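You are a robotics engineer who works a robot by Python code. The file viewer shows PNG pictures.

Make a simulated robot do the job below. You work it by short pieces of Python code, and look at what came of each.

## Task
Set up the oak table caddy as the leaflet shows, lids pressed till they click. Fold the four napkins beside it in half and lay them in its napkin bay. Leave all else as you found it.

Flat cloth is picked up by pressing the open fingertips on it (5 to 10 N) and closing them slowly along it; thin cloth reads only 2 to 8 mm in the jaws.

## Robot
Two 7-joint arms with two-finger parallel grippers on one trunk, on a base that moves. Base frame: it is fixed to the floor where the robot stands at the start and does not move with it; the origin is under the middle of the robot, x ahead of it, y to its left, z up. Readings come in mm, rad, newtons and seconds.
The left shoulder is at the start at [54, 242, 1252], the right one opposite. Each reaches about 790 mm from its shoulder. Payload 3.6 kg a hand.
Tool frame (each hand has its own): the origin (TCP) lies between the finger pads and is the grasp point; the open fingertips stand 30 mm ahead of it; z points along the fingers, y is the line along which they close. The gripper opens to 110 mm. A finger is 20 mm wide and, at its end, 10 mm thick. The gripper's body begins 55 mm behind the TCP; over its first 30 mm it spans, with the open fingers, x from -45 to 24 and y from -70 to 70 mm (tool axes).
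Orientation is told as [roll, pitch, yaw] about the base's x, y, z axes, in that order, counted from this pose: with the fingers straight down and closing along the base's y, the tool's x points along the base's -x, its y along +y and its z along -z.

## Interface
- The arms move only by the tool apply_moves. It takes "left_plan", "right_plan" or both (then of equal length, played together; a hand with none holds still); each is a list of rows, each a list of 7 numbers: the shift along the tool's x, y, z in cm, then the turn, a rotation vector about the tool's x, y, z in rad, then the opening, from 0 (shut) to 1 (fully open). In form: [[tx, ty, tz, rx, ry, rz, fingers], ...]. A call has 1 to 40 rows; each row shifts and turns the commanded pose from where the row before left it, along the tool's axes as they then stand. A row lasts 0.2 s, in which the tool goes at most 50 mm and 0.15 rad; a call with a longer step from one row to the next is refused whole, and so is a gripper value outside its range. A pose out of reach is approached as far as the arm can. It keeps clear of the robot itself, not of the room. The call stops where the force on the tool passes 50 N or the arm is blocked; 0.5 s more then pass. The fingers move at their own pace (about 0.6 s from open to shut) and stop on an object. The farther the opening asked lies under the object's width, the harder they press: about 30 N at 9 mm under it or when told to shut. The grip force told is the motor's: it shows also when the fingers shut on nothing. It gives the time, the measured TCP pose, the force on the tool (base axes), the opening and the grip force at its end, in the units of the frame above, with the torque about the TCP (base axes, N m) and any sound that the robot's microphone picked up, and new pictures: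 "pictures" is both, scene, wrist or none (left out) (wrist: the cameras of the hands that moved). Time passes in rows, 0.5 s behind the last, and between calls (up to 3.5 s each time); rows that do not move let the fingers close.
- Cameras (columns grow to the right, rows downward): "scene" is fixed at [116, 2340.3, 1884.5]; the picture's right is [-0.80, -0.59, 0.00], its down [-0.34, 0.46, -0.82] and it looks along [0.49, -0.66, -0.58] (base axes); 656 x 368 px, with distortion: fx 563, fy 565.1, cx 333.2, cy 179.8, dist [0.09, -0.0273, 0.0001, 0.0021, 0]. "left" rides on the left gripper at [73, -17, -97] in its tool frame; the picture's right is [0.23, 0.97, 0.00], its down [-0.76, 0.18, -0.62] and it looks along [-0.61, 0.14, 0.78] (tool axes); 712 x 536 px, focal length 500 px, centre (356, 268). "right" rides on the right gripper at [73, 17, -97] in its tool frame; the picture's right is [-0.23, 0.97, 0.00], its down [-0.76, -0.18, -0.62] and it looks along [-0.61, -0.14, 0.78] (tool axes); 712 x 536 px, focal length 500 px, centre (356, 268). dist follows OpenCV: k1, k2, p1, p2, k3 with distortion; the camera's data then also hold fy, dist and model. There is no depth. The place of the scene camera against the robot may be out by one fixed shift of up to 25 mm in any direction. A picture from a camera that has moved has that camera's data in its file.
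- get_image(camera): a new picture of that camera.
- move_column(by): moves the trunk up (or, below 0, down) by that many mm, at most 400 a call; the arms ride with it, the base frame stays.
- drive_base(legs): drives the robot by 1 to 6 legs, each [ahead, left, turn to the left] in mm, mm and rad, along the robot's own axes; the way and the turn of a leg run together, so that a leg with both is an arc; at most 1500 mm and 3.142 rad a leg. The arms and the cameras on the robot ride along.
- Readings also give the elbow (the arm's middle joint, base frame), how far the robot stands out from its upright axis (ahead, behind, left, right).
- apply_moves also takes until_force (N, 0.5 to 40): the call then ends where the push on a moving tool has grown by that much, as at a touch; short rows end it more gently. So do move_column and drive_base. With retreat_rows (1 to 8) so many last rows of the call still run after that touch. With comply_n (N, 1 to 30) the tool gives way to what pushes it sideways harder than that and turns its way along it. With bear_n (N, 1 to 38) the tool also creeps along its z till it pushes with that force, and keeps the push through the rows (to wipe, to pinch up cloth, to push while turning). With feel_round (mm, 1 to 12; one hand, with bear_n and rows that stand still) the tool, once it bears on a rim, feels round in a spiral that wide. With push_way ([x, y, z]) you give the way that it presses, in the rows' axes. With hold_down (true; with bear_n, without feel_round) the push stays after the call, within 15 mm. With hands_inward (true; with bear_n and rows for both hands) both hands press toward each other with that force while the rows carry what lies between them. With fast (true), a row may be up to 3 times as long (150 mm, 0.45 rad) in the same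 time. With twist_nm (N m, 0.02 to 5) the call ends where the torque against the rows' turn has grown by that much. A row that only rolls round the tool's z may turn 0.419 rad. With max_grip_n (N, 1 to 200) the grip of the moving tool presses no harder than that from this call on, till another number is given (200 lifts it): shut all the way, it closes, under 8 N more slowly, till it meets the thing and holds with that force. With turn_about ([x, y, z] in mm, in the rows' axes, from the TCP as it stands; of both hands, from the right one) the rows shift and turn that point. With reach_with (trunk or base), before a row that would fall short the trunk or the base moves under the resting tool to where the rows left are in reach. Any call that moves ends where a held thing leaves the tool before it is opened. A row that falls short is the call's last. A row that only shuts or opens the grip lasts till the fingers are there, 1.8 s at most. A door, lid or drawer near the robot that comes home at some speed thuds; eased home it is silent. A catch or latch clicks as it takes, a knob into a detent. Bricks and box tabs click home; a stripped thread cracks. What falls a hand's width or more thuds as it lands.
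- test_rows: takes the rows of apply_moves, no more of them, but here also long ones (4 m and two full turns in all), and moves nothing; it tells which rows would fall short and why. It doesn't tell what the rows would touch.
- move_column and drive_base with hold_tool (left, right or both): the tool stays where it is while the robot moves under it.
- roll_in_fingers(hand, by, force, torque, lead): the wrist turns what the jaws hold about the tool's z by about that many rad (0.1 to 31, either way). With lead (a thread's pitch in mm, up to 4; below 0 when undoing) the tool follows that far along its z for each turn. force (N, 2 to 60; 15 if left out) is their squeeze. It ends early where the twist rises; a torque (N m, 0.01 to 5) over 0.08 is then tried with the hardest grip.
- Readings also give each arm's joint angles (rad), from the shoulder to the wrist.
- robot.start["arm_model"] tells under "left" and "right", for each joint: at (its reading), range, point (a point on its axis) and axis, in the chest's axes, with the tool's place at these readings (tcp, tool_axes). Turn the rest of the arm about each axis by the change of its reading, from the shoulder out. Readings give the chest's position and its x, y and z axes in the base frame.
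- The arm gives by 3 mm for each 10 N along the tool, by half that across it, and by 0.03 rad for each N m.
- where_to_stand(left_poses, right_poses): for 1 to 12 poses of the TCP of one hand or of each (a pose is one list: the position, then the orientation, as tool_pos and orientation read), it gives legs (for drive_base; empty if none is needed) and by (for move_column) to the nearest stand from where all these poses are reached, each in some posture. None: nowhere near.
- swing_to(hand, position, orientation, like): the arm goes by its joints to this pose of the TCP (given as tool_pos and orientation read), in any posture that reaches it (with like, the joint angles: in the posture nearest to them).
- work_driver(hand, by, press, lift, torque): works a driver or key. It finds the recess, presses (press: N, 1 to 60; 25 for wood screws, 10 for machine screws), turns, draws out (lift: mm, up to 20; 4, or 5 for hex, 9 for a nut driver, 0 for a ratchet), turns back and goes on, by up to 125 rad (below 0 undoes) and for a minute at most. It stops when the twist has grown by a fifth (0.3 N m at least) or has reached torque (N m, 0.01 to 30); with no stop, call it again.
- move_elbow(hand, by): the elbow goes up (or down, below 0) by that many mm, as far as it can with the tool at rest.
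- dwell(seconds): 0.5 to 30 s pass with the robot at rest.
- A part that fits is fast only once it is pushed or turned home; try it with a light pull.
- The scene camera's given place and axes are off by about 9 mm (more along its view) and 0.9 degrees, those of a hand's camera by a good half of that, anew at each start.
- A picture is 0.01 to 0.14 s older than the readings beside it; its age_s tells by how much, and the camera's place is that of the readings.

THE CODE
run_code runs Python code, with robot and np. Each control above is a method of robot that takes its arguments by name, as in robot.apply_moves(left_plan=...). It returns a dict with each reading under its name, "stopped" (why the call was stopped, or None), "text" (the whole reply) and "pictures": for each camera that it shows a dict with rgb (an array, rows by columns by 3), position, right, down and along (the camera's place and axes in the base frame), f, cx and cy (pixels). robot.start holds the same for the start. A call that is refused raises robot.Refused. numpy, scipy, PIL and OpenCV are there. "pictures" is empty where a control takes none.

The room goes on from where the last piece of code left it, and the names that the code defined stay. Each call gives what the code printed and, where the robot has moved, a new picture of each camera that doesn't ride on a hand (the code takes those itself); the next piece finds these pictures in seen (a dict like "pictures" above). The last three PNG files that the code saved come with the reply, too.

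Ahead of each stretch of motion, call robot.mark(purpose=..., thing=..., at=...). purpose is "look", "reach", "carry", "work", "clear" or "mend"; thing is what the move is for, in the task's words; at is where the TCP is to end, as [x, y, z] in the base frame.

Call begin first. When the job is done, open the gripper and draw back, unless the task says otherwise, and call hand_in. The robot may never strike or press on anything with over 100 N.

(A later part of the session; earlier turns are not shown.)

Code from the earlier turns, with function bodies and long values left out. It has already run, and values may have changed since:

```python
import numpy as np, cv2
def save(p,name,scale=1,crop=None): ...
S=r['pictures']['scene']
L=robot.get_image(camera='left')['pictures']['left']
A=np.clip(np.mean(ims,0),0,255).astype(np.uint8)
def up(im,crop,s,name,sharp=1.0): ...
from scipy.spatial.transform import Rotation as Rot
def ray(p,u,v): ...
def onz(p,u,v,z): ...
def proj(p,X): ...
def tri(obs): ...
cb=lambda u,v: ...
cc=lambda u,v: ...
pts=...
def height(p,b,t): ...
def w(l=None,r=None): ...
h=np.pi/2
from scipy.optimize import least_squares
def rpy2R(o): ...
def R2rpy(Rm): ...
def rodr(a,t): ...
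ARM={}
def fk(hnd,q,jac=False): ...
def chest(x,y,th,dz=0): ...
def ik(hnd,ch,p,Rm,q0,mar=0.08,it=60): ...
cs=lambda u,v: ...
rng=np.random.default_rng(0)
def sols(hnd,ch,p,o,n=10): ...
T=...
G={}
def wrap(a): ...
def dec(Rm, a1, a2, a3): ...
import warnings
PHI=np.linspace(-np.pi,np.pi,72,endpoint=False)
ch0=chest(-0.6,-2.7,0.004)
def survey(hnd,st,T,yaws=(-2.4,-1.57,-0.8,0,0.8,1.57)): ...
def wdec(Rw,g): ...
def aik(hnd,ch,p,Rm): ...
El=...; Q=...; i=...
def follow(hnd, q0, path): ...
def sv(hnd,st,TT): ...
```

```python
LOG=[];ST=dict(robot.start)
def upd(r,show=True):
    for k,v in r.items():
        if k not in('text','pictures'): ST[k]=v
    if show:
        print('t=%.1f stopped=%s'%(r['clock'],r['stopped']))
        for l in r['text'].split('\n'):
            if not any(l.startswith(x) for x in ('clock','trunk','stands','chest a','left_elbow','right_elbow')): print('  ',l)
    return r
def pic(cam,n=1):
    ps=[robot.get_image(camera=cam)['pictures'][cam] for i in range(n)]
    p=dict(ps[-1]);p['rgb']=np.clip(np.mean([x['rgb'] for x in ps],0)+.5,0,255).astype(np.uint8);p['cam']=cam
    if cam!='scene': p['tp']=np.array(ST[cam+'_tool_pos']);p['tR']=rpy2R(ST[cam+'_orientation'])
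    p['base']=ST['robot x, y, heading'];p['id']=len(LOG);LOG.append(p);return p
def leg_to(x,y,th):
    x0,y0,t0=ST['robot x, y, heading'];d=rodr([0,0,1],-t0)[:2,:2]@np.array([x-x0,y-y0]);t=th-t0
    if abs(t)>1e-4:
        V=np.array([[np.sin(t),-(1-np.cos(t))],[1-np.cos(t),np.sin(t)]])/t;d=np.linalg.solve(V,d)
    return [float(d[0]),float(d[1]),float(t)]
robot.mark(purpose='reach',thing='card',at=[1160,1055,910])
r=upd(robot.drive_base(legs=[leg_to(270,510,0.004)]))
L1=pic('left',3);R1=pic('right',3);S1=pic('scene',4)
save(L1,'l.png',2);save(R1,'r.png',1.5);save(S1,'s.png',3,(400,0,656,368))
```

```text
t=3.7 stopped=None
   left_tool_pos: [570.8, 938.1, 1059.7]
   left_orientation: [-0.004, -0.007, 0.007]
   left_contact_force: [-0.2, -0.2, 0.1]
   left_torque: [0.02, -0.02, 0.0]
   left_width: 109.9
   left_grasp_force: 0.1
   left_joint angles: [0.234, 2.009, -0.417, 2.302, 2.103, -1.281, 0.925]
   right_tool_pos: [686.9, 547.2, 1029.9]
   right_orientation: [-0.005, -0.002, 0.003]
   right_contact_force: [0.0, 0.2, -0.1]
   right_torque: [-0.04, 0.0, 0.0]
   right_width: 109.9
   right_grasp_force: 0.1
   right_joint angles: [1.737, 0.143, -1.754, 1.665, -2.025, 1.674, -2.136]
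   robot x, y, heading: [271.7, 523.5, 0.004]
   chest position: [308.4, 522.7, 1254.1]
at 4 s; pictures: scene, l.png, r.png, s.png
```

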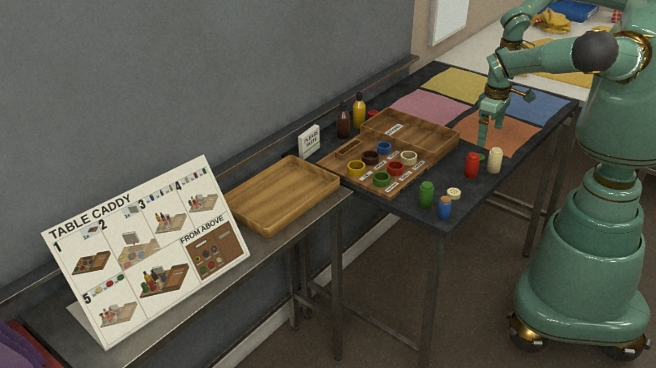

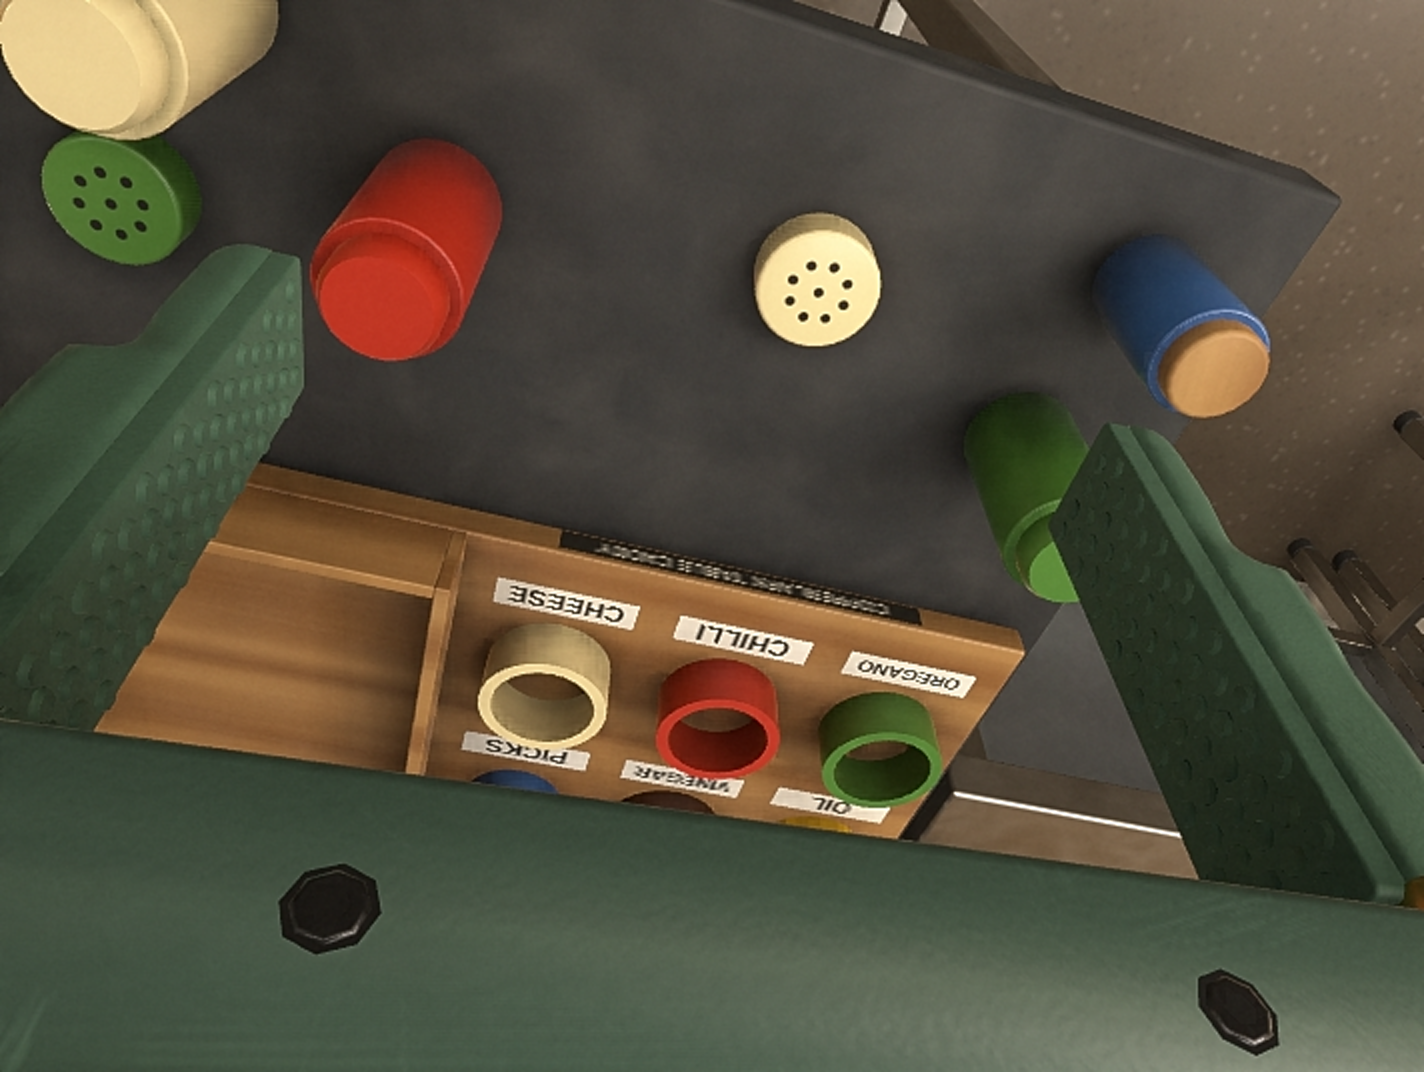

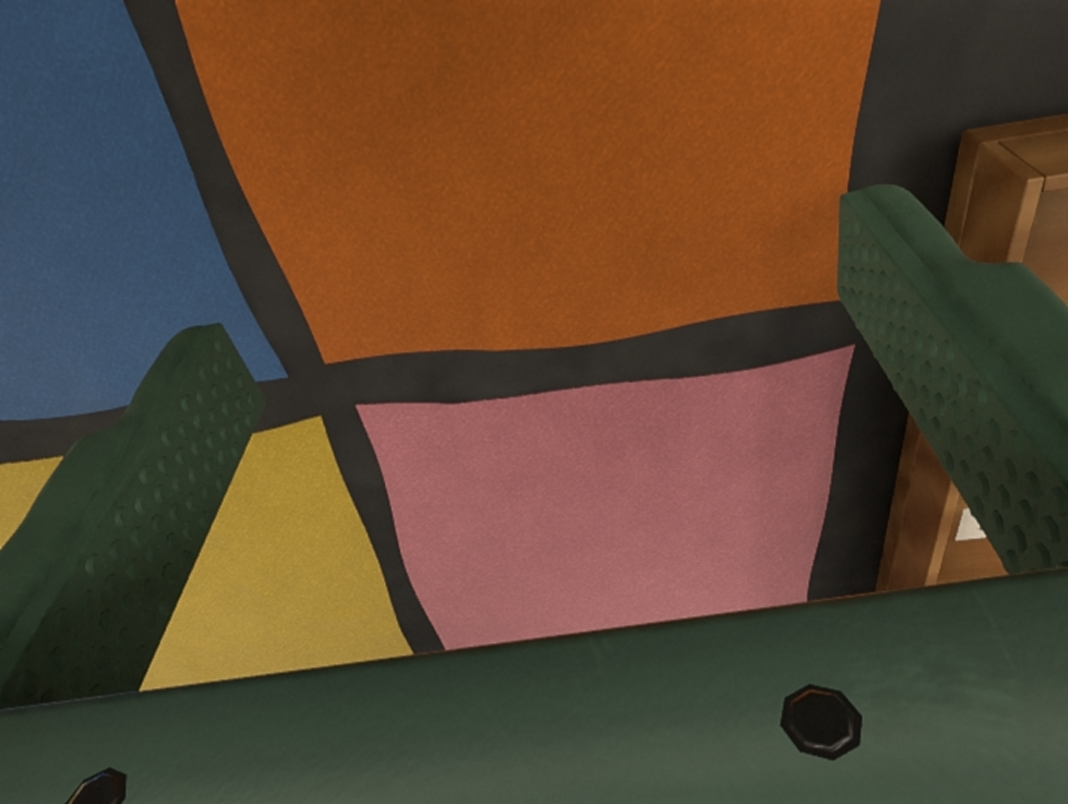

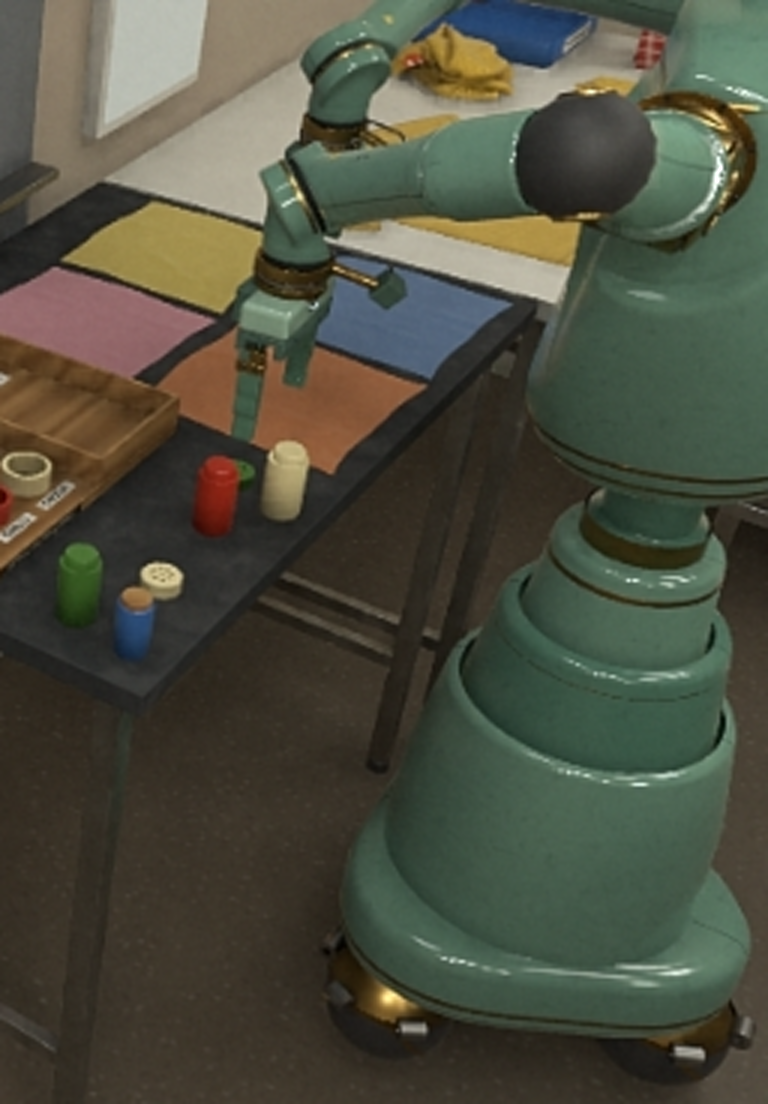

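```python
s2=lambda u,v,s=2,x0=0,y0=0:(x0+(u+.5)/s-.5,y0+(v+.5)/s-.5)
OB={ 'clid':[(S,*cb(1014,668)),(L1,*s2(818.5,292))],
 'red':[(S,*cb(1128,452)),(L1,*s2(384,303))],
 'picks':[(S,*cb(964,714)),(L1,*s2(1217,371))],
 'rcream':[(S,*cb(744,450)),(L1,*s2(543,706))],
 'rred':[(S,*cb(662,510)),(L1,*s2(718,740))],
 'rgreen':[(S,*cb(580,577)),(L1,*s2(882,769))],
 'tblNL':[(S,*cb(975,912)),(L1,*s2(1340,202))],
 'cadNL':[(S,*cb(634,703)),(L1,*s2(1023,652))],
 'bayNL':[(S,*cb(892,440)),(L1,*s2(451,590))],
 'bayNR':[(S,*cb(1047,315)),(R1,*s2(1027,178,1.5))],
 'or1':[(S,*cc(785,650)),(L,559,373)],'or2':[(S,*cc(975,472)),(L,320,324)],'bl1':[(S,*cc(985,460)),(L,297,321)],
 'or3':[(S,*cc(602,348)),(R1,*s2(325,363,1.5))],'bl4':[(S,*cc(610,333)),(R1,*s2(288,378,1.5))],'ye1':[(S,*cc(562,328)),(R1,*s2(321,416,1.5))],'pk2':[(S,*cc(552,343)),(R1,*s2(356,405,1.5))]}
def mod(p,dt,dr):
    q=dict(p);Rm=Rot.from_rotvec(dr).as_matrix();q['position']=p['position']+dt
    for k in('right','down','along'): q[k]=Rm@p[k]
    return q
ks=list(OB);X0=np.array([tri(OB[k])[0] for k in ks])
flat=['or1','or2','bl1','or3','bl4','ye1','pk2','tblNL']
def res(x):
    Sm=mod(S,x[:3],x[3:6]);r=[x[:3]/15,x[3:6]/0.015];X=x[7:].reshape(-1,3)
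    for k,Xk in zip(ks,X):
        for p,u,v in OB[k]:
            r.append((proj(Sm,Xk)[0]-[u,v])/0.6 if p is S else (proj(p,Xk)[0]-[u,v])/4)
        if k in flat: r.append([(Xk[2]-x[6])/1.5])
    return np.concatenate(r)
so=least_squares(res,np.r_[np.zeros(6),832,X0.ravel()],x_scale='jac');x=so.x
print(x[:3],x[3:6]*57.3,x[6],so.cost)
for k,Xk in zip(ks,x[7:].reshape(-1,3)): print(k,Xk)
SC=mod(S,x[:3],x[3:6]);ZT=x[6]
im=cv2.resize(S1['rgb'],None,fx=4,fy=4,interpolation=cv2.INTER_CUBIC)
def draw(im,p,X,s,col=(255,0,0),rad=1):
    for u,v in proj(p,X): cv2.circle(im,(int(round((u+.5)*s-.5)),int(round((v+.5)*s-.5))),rad,col,-1)
def circ(c,r,n=60): t=np.linspace(0,2*np.pi,n,endpoint=False);return np.array(c,float)+r*np.c_[np.cos(t),np.sin(t),0*t]
for z,r_,col in [(700,90,(255,0,0)),(800,75,(255,255,0)),(900,170,(0,0,255)),(950,170,(255,0,255)),(0,270,(255,255,255))]: draw(im,SC,circ([271.7,523.5,z],r_),4,col,2)
for hnd in('left','right'):
    for s in(-1,1): draw(im,SC,np.array(ST[hnd+'_tool_pos'])+[0,60*s,-30],4,(0,255,255),3)
save(im,'s.png',1,(1700,0,2624,1472))
```

```text
[ -9.47 -15.57  -3.41] [ 0.36 -0.03 -0.43] 832.3199430135411 3.066507066223498
clid [628.79 986.37 849.78]
red [632.94 861.92 912.6 ]
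picks [ 605.9  1097.17  898.44]
rcream [822.96 924.3  876.01]
rred [ 828.75 1000.8   875.79]
rgreen [ 832.14 1077.21  874.53]
tblNL [ 566.74 1148.39  831.75]
cadNL [ 769.97 1123.56  849.11]
bayNL [755.96 883.37 886.16]
bayNR [749.73 704.36 878.85]
or1 [566.83 685.45 832.27]
or2 [550.12 436.91 832.89]
bl1 [550.96 417.04 832.54]
or3 [796.99 415.92 832.56]
bl4 [801.3  394.46 832.6 ]
ye1 [829.66 401.73 832.07]
pk2 [826.74 422.52 831.87]
at 4 s; pictures: s.png
```

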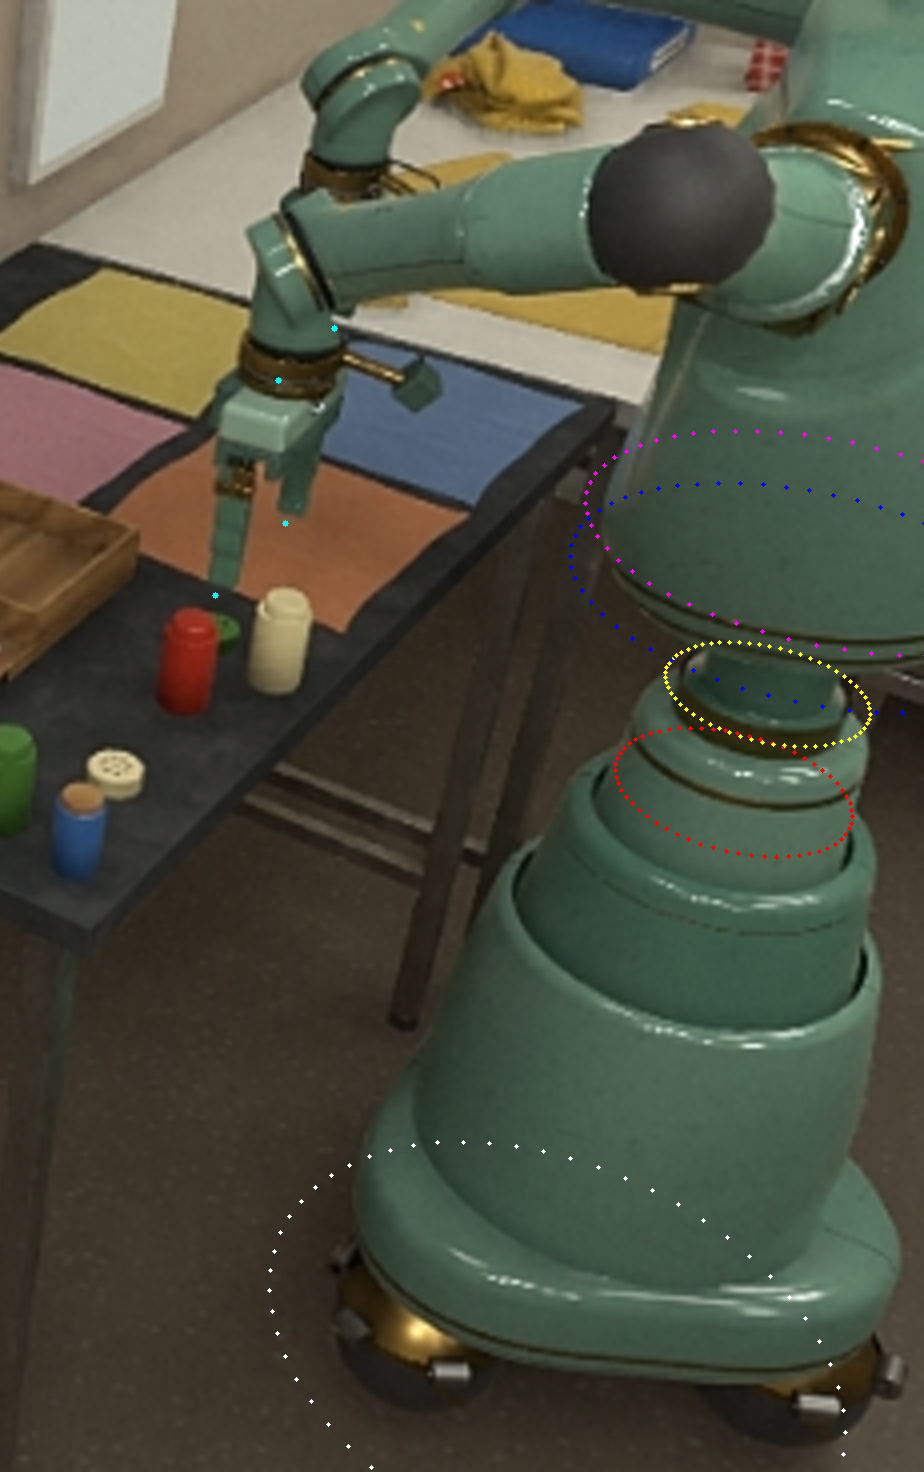

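```python
Z=832
P0={k:onz(SC,*v,Z) for k,v in pts.items()}
for k in('card_l','card_r','vin','oil','redlid','green','picks','red','cream','greenlid','tblFR'):print(k,P0[k])
r=upd(robot.drive_base(legs=[leg_to(388,845,-0.8)]))
L2=pic('left',3);R2=pic('right',3)
save(L2,'l.png',2);save(R2,'r.png',1)
```

```text
card_l [1134.66 1099.47  832.  ]
card_r [1127.74 1003.67  832.  ]
vin [1108.65  889.14  832.  ]
oil [1102.06  796.47  832.  ]
redlid [1103.4  699.7  832. ]
green [ 672.54 1078.61  832.  ]
picks [ 605.51 1093.5   832.  ]
red [633.11 851.61 832.  ]
cream [585.09 782.28 832.  ]
greenlid [647.67 751.78 832.  ]
tblFR [1151.97  118.21  832.  ]
t=7.0 stopped=None
   left_tool_pos: [892.1, 928.1, 1059.1]
   left_orientation: [-0.005, -0.007, -0.784]
   left_contact_force: [0.0, 0.1, -0.1]
   left_torque: [0.0, 0.0, 0.0]
   left_width: 109.9
   left_grasp_force: 0.0
   left_joint angles: [0.234, 2.011, -0.417, 2.302, 2.103, -1.281, 0.925]
   right_tool_pos: [696.5, 570.4, 1029.8]
   right_orientation: [-0.005, -0.001, -0.785]
   right_contact_force: [0.1, -0.2, -0.2]
   right_torque: [0.03, 0.02, 0.0]
   right_width: 109.9
   right_grasp_force: 0.0
   right_joint angles: [1.737, 0.143, -1.754, 1.665, -2.025, 1.674, -2.136]
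   robot x, y, heading: [388.1, 847.1, -0.784]
   chest position: [412.6, 822.4, 1254.0]
at 7 s; pictures: scene, l.png, r.png
```

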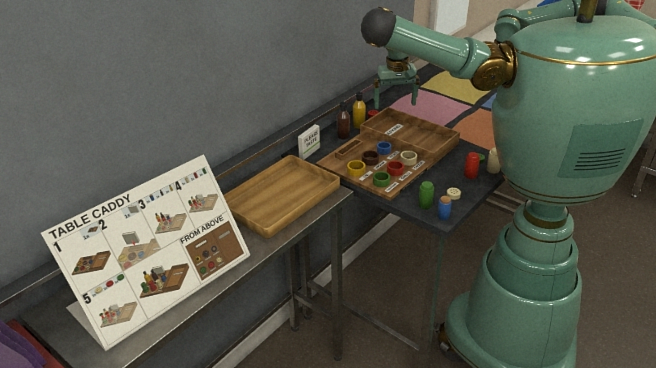

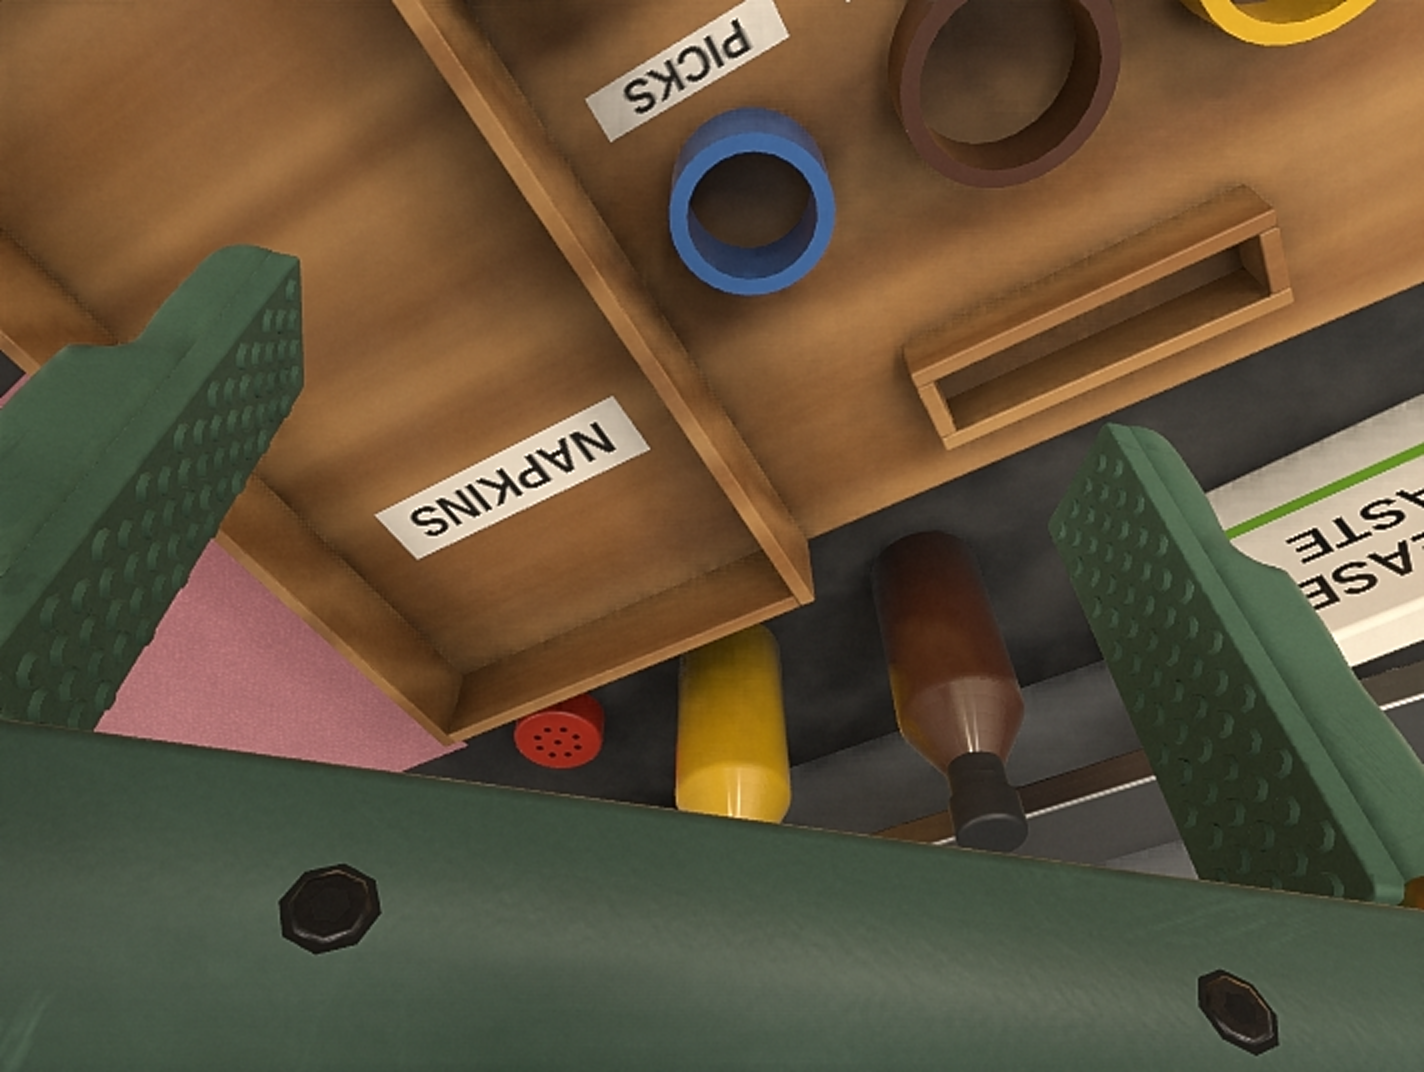

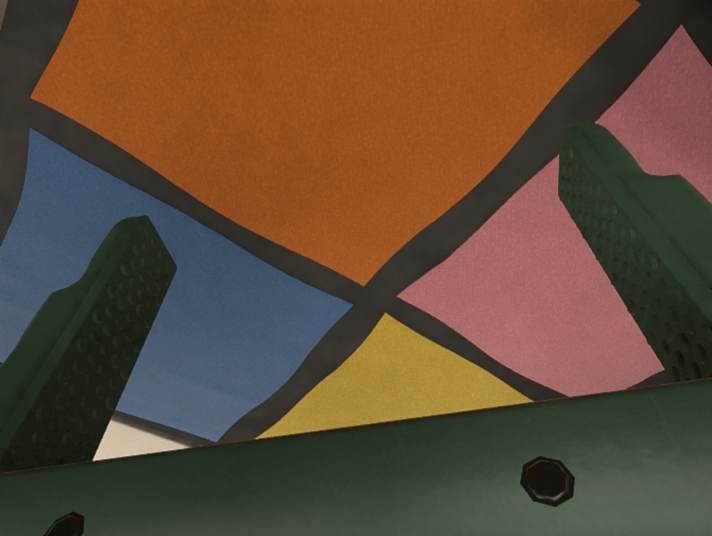

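```python
def T2B(p,v): return p['tp']+np.atleast_2d(v)@p['tR'].T
def B2T(p,X): return (np.atleast_2d(X)-p['tp'])@p['tR']
tips=np.array([[10,-55,30],[-10,-55,30],[10,55,30],[-10,55,30]],float)
print(proj(L2,T2B(L2,tips))*2+.5);print(proj(R2,T2B(R2,tips)))
print(B2T(L2,L2['position']),L2['right']@L2['tR'],L2['along']@L2['tR'])
print('rpick',tri([(SC,*cb(594,390)),(L2,*s2(752,213))]))
print('bayFL',tri([(SC,*cb(452,272)),(L2,*s2(813,602))]))
print('bayFR',tri([(SC,*cb(620,163)),(L2,*s2(449,746))]))
print('redlid',tri([(SC,*cb(529,193)),(L2,*s2(557,742))]))
print('vincap',tri([(SC,*cb(350,141)),(L2,*s2(992,832))]))
print('slotc',tri([(SC,*cb(302,438)),(L2,*s2(1293,299))]),tri([(SC,*cb(468,368)),(L2,*s2(914,386))]))
for z in (868,875):
    print(z,[onz(L2,*s2(*u),z).round(1).tolist() for u in [(931,381),(955,430),(1274,293),(1260,234)]])
def cardpts():
    a=onz(SC,*cb(103,478),Z);b=onz(SC,*cb(213,408),Z);print(a,b,height(SC,cb(103,478),cb(100,345)),height(SC,cb(213,408),cb(207,275)))
cardpts()
print(onz(L2,*s2(1210,492),Z),onz(L2,*s2(1420,400),Z))
print('table rear',onz(L2,*s2(800,767),Z),onz(L2,*s2(1095,663),Z))
for z in (860,900,940): print('ledge',z,onz(L2,*s2(1100,795),z),onz(L2,*s2(1400,708),z),onz(SC,*cs(800,292),z))
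up(A,(290,115,330,165),20,'a.png',0.5)
save(L2,'l.png',8,(500,190,600,290))
```

```text
[[ 329.98  246.59]
 [ 330.71  375.85]
 [1091.36  408.17]
 [1034.41  512.56]]
[[167.85 204.44]
 [196.56 256.88]
 [551.72 122.07]
 [551.06 187.2 ]]
[[ 72.88 -17.64 -97.83]] [ 0.23  0.97 -0.  ] [-0.61  0.14  0.78]
rpick (array([923.28, 919.14, 875.87]), [1.3, 1.3])
bayFL (array([1055.12,  867.02,  885.38]), [3.0, 3.0])
bayFR (array([1041.01,  704.89,  891.54]), [4.4, 4.4])
redlid (array([1098.87,  711.94,  854.21]), [2.0, 2.0])
vincap (array([1104.25,  899.43,  968.37]), [0.7, 0.7])
slotc (array([1034.36, 1046.1 ,  870.31]), [2.4, 2.4]) (array([999.24, 934.46, 872.63]), [3.2, 3.2])
868 [[1006.9, 939.9, 868.0], [1028.8, 939.0, 868.0], [1033.8, 1042.8, 868.0], [1012.1, 1043.5, 868.0]]
875 [[1002.6, 940.5, 875.0], [1024.0, 939.7, 875.0], [1028.8, 1041.0, 875.0], [1007.6, 1041.7, 875.0]]
[1133.29 1098.48  832.  ] [1127.27 1003.33  832.  ] 87.0324657579531 88.58222322779159
[1134.91 1010.84  832.  ] [1132.61 1088.79  832.  ]
table rear [1202.58  786.54  832.  ] [1206.83  939.85  832.  ]
ledge 860 [1264.05  915.04  860.  ] [1271.79 1047.43  860.  ] [1230.99  867.49  860.  ]
ledge 900 [1205.21  922.17  900.  ] [1211.9 1036.7  900. ] [1186.94  924.58  900.  ]
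ledge 940 [1146.37  929.3   940.  ] [1152.02 1025.97  940.  ] [1142.89  981.66  940.  ]
at 7 s; pictures: a.png, l.png
```

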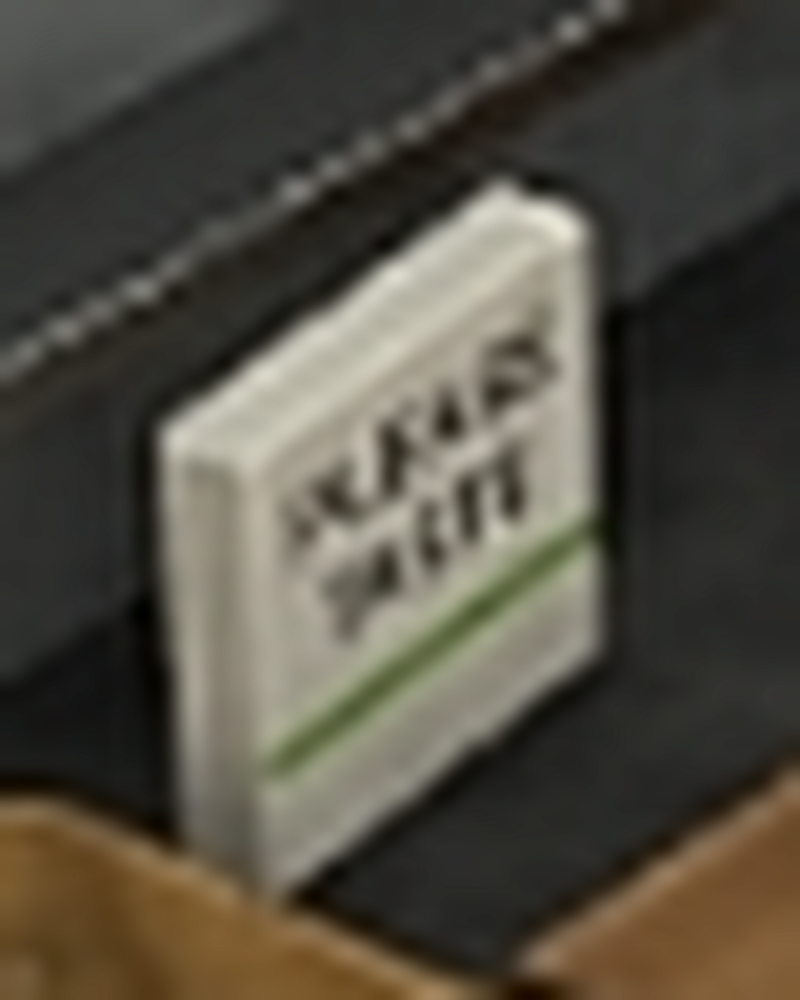

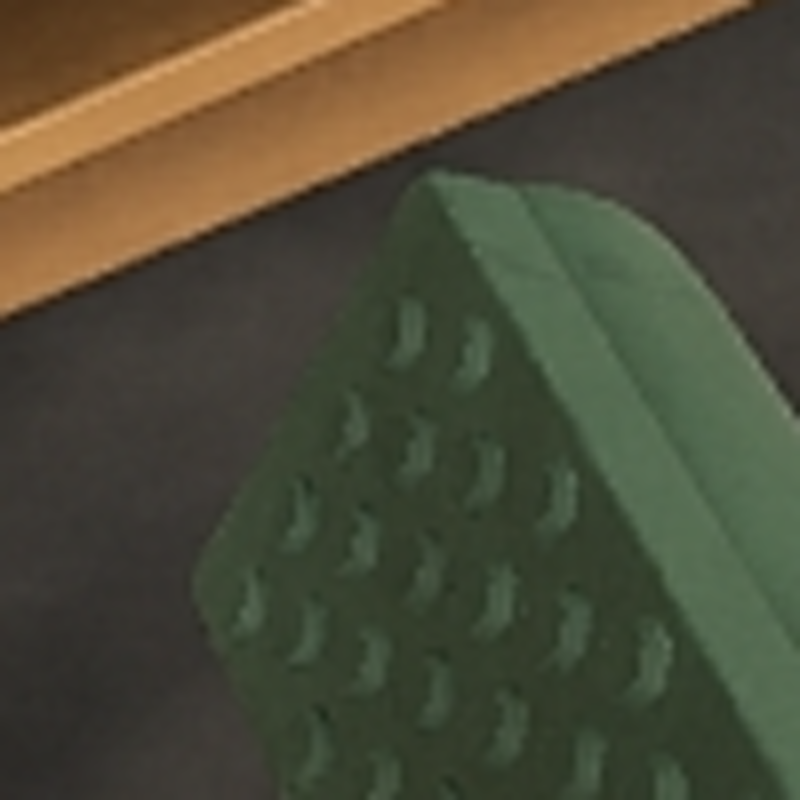

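```python
up(A,(215,215,420,368),6,'a.png',0.5)
up(A,(380,20,480,100),10,'b.png',0.5)
g=(np.clip(L2['rgb']/255.,0,1)**0.6*255).astype(np.uint8);save(g,'l.png',4,(380,300,712,460))
print('wall/floor',onz(SC,*cs(600,905),0),onz(SC,*cs(960,580),0))
```

```text
wall/floor [1242.15 1401.58    0.  ] [1190.16  406.42    0.  ]
at 7 s; pictures: a.png, b.png, l.png
```

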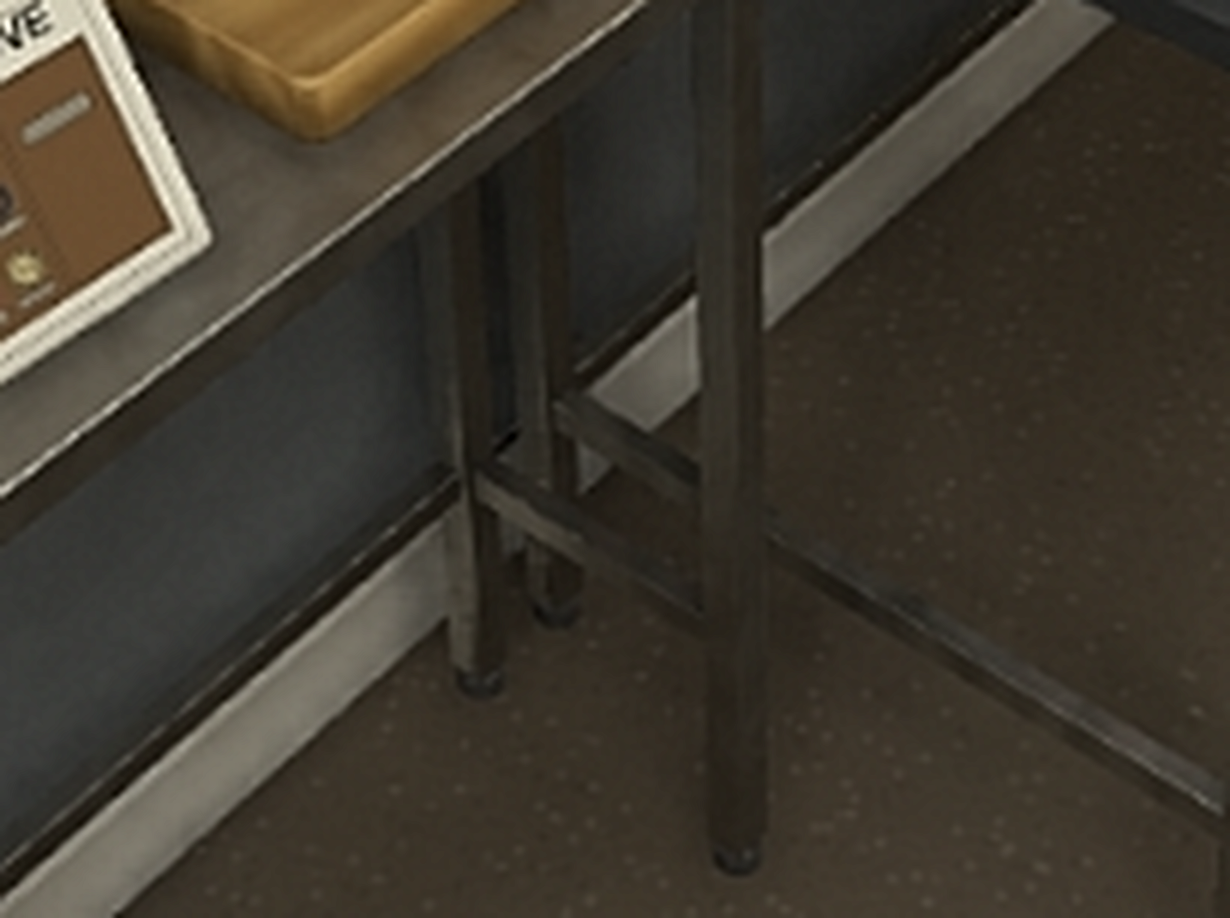

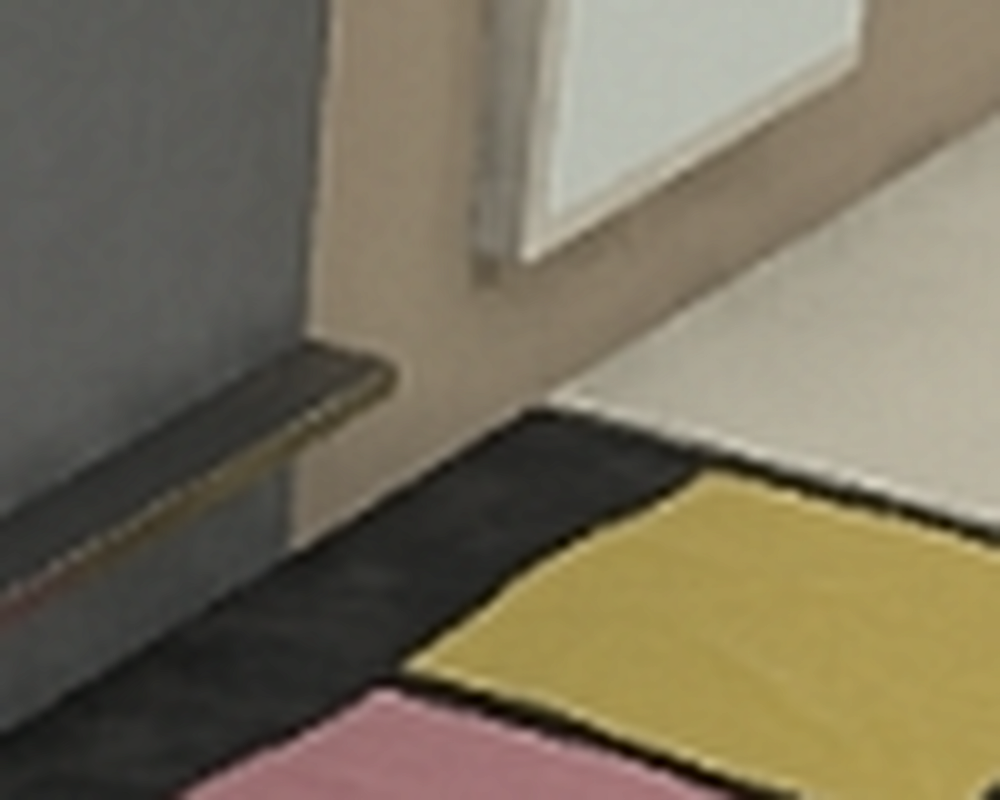

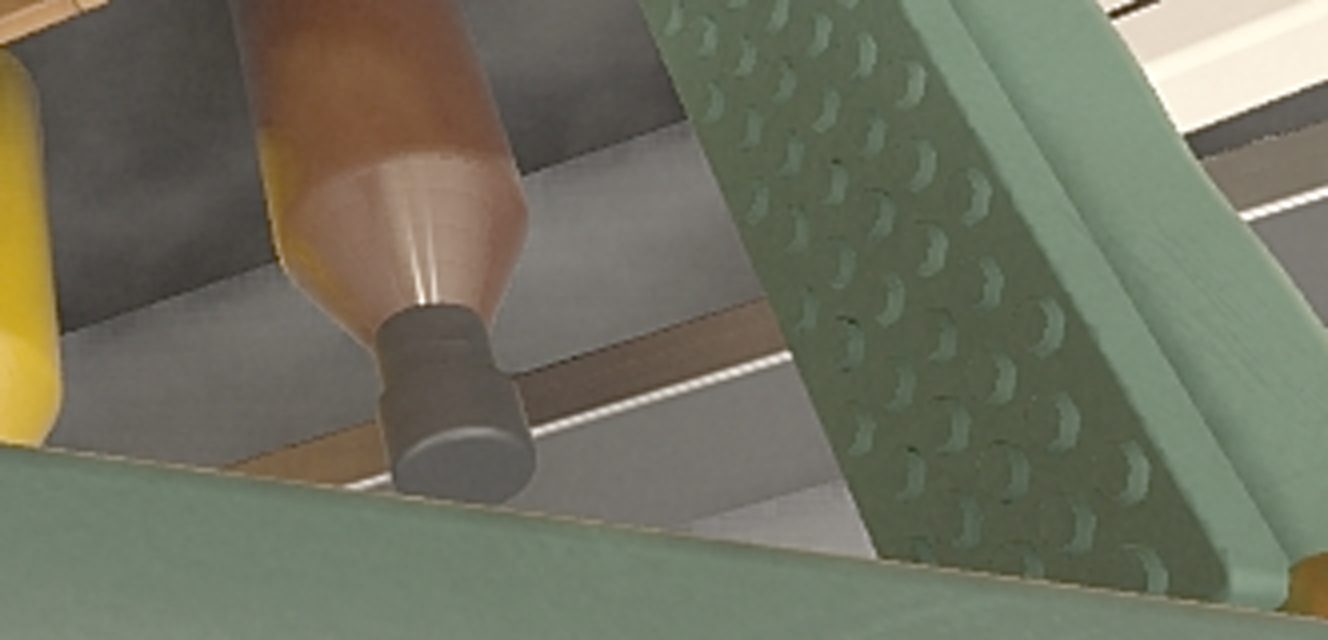

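```python
from scipy.spatial.transform import Slerp
from scipy.ndimage import gaussian_filter1d
OPEN={'left':1.0,'right':1.0}
def cur(hnd): return np.array(ST[hnd+'_tool_pos'],float),rpy2R(ST[hnd+'_orientation'])
def toR(o): 
    o=np.array(o,float); return o if o.shape==(3,3) else rpy2R(o if o.shape==(3,) else [0,0,float(o)])
def poses(hnd,wps,v=42,blend=18,n=None,start=None,w=0.125):
    # wps: (pos, orientation or None, opening mm or None); smooth path sampled into rows
    p,Rm=cur(hnd) if start is None else start;P=[p];Rs=[Rm];O=[OPEN[hnd]]
    for wp in wps:
        P.append(np.array(wp[0],float));Rs.append(toR(wp[1]) if len(wp)>1 and wp[1] is not None else Rs[-1]);O.append(wp[2]/110 if len(wp)>2 and wp[2] is not None else O[-1])
    P=np.array(P);RR=Rot.from_matrix(np.array(Rs))
    seg=[max(np.linalg.norm(P[i+1]-P[i]),(RR[i].inv()*RR[i+1]).magnitude()*v/w,1e-3) for i in range(len(wps))]
    s=np.r_[0,np.cumsum(seg)];N=max(int(s[-1]),20);sd=np.linspace(0,s[-1],N)
    D=np.c_[[np.interp(sd,s,P[:,k]) for k in range(3)]].T
    if len(wps)>1 and blend>0:
        k=min(N-1,int(4*blend));E=np.r_[2*D[0]-D[k:0:-1],D,2*D[-1]-D[-2:-k-2:-1]]
        D=gaussian_filter1d(E,blend*0.6*N/s[-1],axis=0,mode='nearest')[k:k+N];D[0]=P[0];D[-1]=P[-1]
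    if n is None: n=int(np.ceil(s[-1]/v))+(2 if s[-1]>v else 1 if s[-1]>8 else 0)
    vel=np.minimum(np.minimum((np.arange(n)+.8)/2,(n-np.arange(n)-.3)/2),1);t=np.minimum(np.cumsum(vel)/vel.sum(),1)*s[-1]
    sl=Slerp(s,RR)
    return [(np.array([np.interp(x,sd,D[:,k]) for k in range(3)]),sl(min(x,s[-1])).as_matrix(),float(np.interp(x,s,O))) for x in t]
def rows(hnd,ps,start=None):
    p,Rm=cur(hnd) if start is None else start;out=[]
    for q,Rq,o in ps:
        out.append([*(Rm.T@(q-p)/10),*Rot.from_matrix(Rm.T@Rq).as_rotvec(),float(np.clip(o,0,1))]);p,Rm=q,Rq
    return [[float(x) for x in r_] for r_ in out]
def run(plans,show=True,**kw):
    n=max(len(v) for v in plans.values())
    for hnd,pl in plans.items():
        pl=pl+[[0]*6+[pl[-1][6]]]*(n-len(pl));kw[hnd+'_plan']=pl;OPEN[hnd]=pl[-1][6]
    r=robot.apply_moves(**kw);upd(r,False)
    if show:
        print('t=%.1f rows=%d stopped=%s'%(r['clock'],n,r['stopped']))
        for hnd in plans: print('  ',hnd,r[hnd+'_tool_pos'],r[hnd+'_orientation'],'F',r[hnd+'_contact_force'],'T',r[hnd+'_torque'],'w',r[hnd+'_width'],'g',r[hnd+'_grasp_force'],'q',np.round(r[hnd+'_joint angles'],1).tolist(),'el',np.round(r[hnd+'_elbow']).tolist())
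        for l in r['text'].split('\n'):
            if not l.startswith(('clock','trunk','stands','chest','left_','right_','robot x')): print('   >',l)
    return r
def go(hnd,wps,v=42,blend=18,n=None,test=False,extra=0,**kw):
    pl=rows(hnd,poses(hnd,wps,v,blend,n));pl+=[[0]*6+[pl[-1][6]]]*extra
    if test: print(robot.test_rows(**{hnd+'_plan':pl})['text']);return
    return run({hnd:pl},**kw)
go('left',[([1090,1050,1000],-0.02),([1141,1052,915],-0.02)],test=True)
robot.mark(purpose='reach',thing='card',at=[1141,1052,915])
r=go('left',[([1010,1000,1040],-0.3),([1095,1050,990],-0.02)])
L3=pic('left',3);save(L3,'l.png',2)
```

```text
every row is in reach
t=9.2 rows=9 stopped=None
   left [1094.8, 1049.9, 990.2] [0.004, 0.002, -0.023] F [0.1, 0.0, 0.2] T [-0.01, 0.0, 0.0] w 109.9 g 0.0 q [-0.4, 1.7, 0.1, 1.3, 2.2, -1.4, 0.9] el [847.0, 1167.0, 1274.0]
   > left joints allow a turn about the tool's z of: [4.014, -2.443]
at 9 s; pictures: scene, l.png
```

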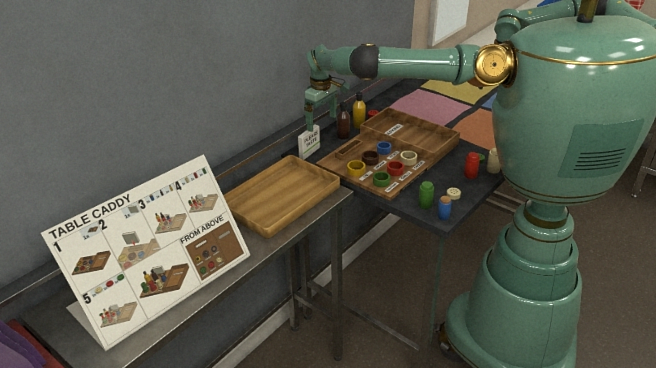

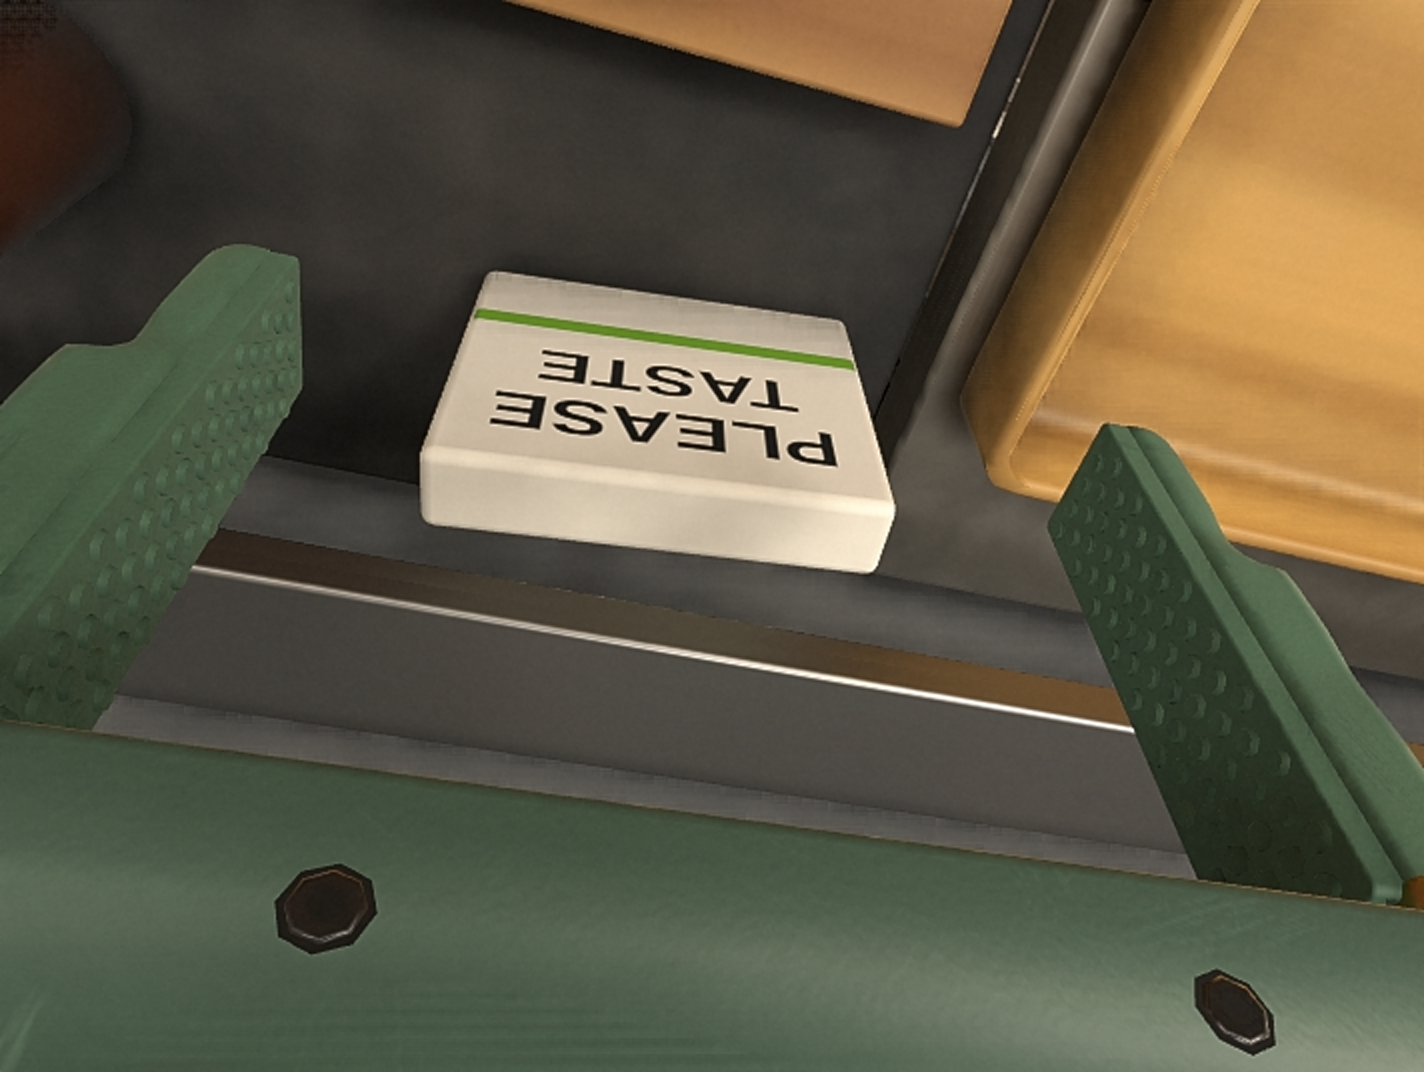

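```python
a=onz(L3,*s2(490,269),Z);b=onz(L3,*s2(845,321),Z);print(a,b,np.linalg.norm(a-b))
for z in (912,916,920):
    c=[onz(L3,*s2(*u),z) for u in [(420,449),(896,507),(877,575),(421,522)]];print(z,np.round(c,1).tolist(),np.mean(c,0))
print('E', tri([(L3,*s2(590,353)),(L2,*s2(1330,531))]), 'cadFL',tri([(L3,*s2(962,127)),(SC,*cb(182,498))]))
for z in (900,920,930,940): print('ledge',z,onz(L3,*s2(660,649),z),onz(L3,*s2(660,775),z),onz(L2,*s2(1400,708),z))
print('table rear',onz(L3,*s2(350,470),Z))
```

```text
[1142.67  998.82  832.  ] [1137.94 1097.11  832.  ] 98.39571461854105
912 [[1147.9, 998.2, 912.0], [1142.2, 1101.2, 912.0], [1162.0, 1103.1, 912.0], [1167.6, 998.9, 912.0]] [1154.95 1050.35  912.  ]
916 [[1145.0, 999.0, 916.0], [1139.5, 1099.7, 916.0], [1158.8, 1101.6, 916.0], [1164.3, 999.7, 916.0]] [1151.91 1049.98  916.  ]
920 [[1142.2, 999.8, 920.0], [1136.7, 1098.2, 920.0], [1155.6, 1100.0, 920.0], [1161.0, 1000.5, 920.0]] [1148.87 1049.61  920.  ]
E (array([1134.97, 1033.25,  877.21]), [4.3, 4.3]) cadFL (array([1075.5 , 1104.83,  845.72]), [3.2, 3.2])
ledge 900 [1207.99 1059.47  900.  ] [1259.92 1068.54  900.  ] [1211.9 1036.7  900. ]
ledge 920 [1188.12 1056.77  920.  ] [1234.52 1064.88  920.  ] [1181.96 1031.34  920.  ]
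ledge 930 [1178.19 1055.42  930.  ] [1221.83 1063.05  930.  ] [1166.99 1028.66  930.  ]
ledge 940 [1168.25 1054.07  940.  ] [1209.13 1061.22  940.  ] [1152.02 1025.97  940.  ]
table rear [1217.89  960.73  832.  ]
at 9 s; pictures: none, as the robot has not moved
```

```python
g=(np.clip(L3['rgb']/255.,0,1)**0.7*255).astype(np.uint8)
im1=cv2.resize(g[110:370,30:170],None,fx=5,fy=5,interpolation=cv2.INTER_CUBIC);im2=cv2.resize(g[200:460,510:712],None,fx=5,fy=5,interpolation=cv2.INTER_CUBIC)
save(np.hstack([im1,im2]),'a.png')
g=(np.clip(R1['rgb']/255.,0,1)**0.6*255).astype(np.uint8)
im1=cv2.resize(g[205:475,0:190],None,fx=5,fy=5,interpolation=cv2.INTER_CUBIC);im2=cv2.resize(g[115:385,545:712],None,fx=5,fy=5,interpolation=cv2.INTER_CUBIC)
save(np.hstack([im1,im2]),'b.png')
```

```text
at 9 s; pictures: a.png, b.png
```

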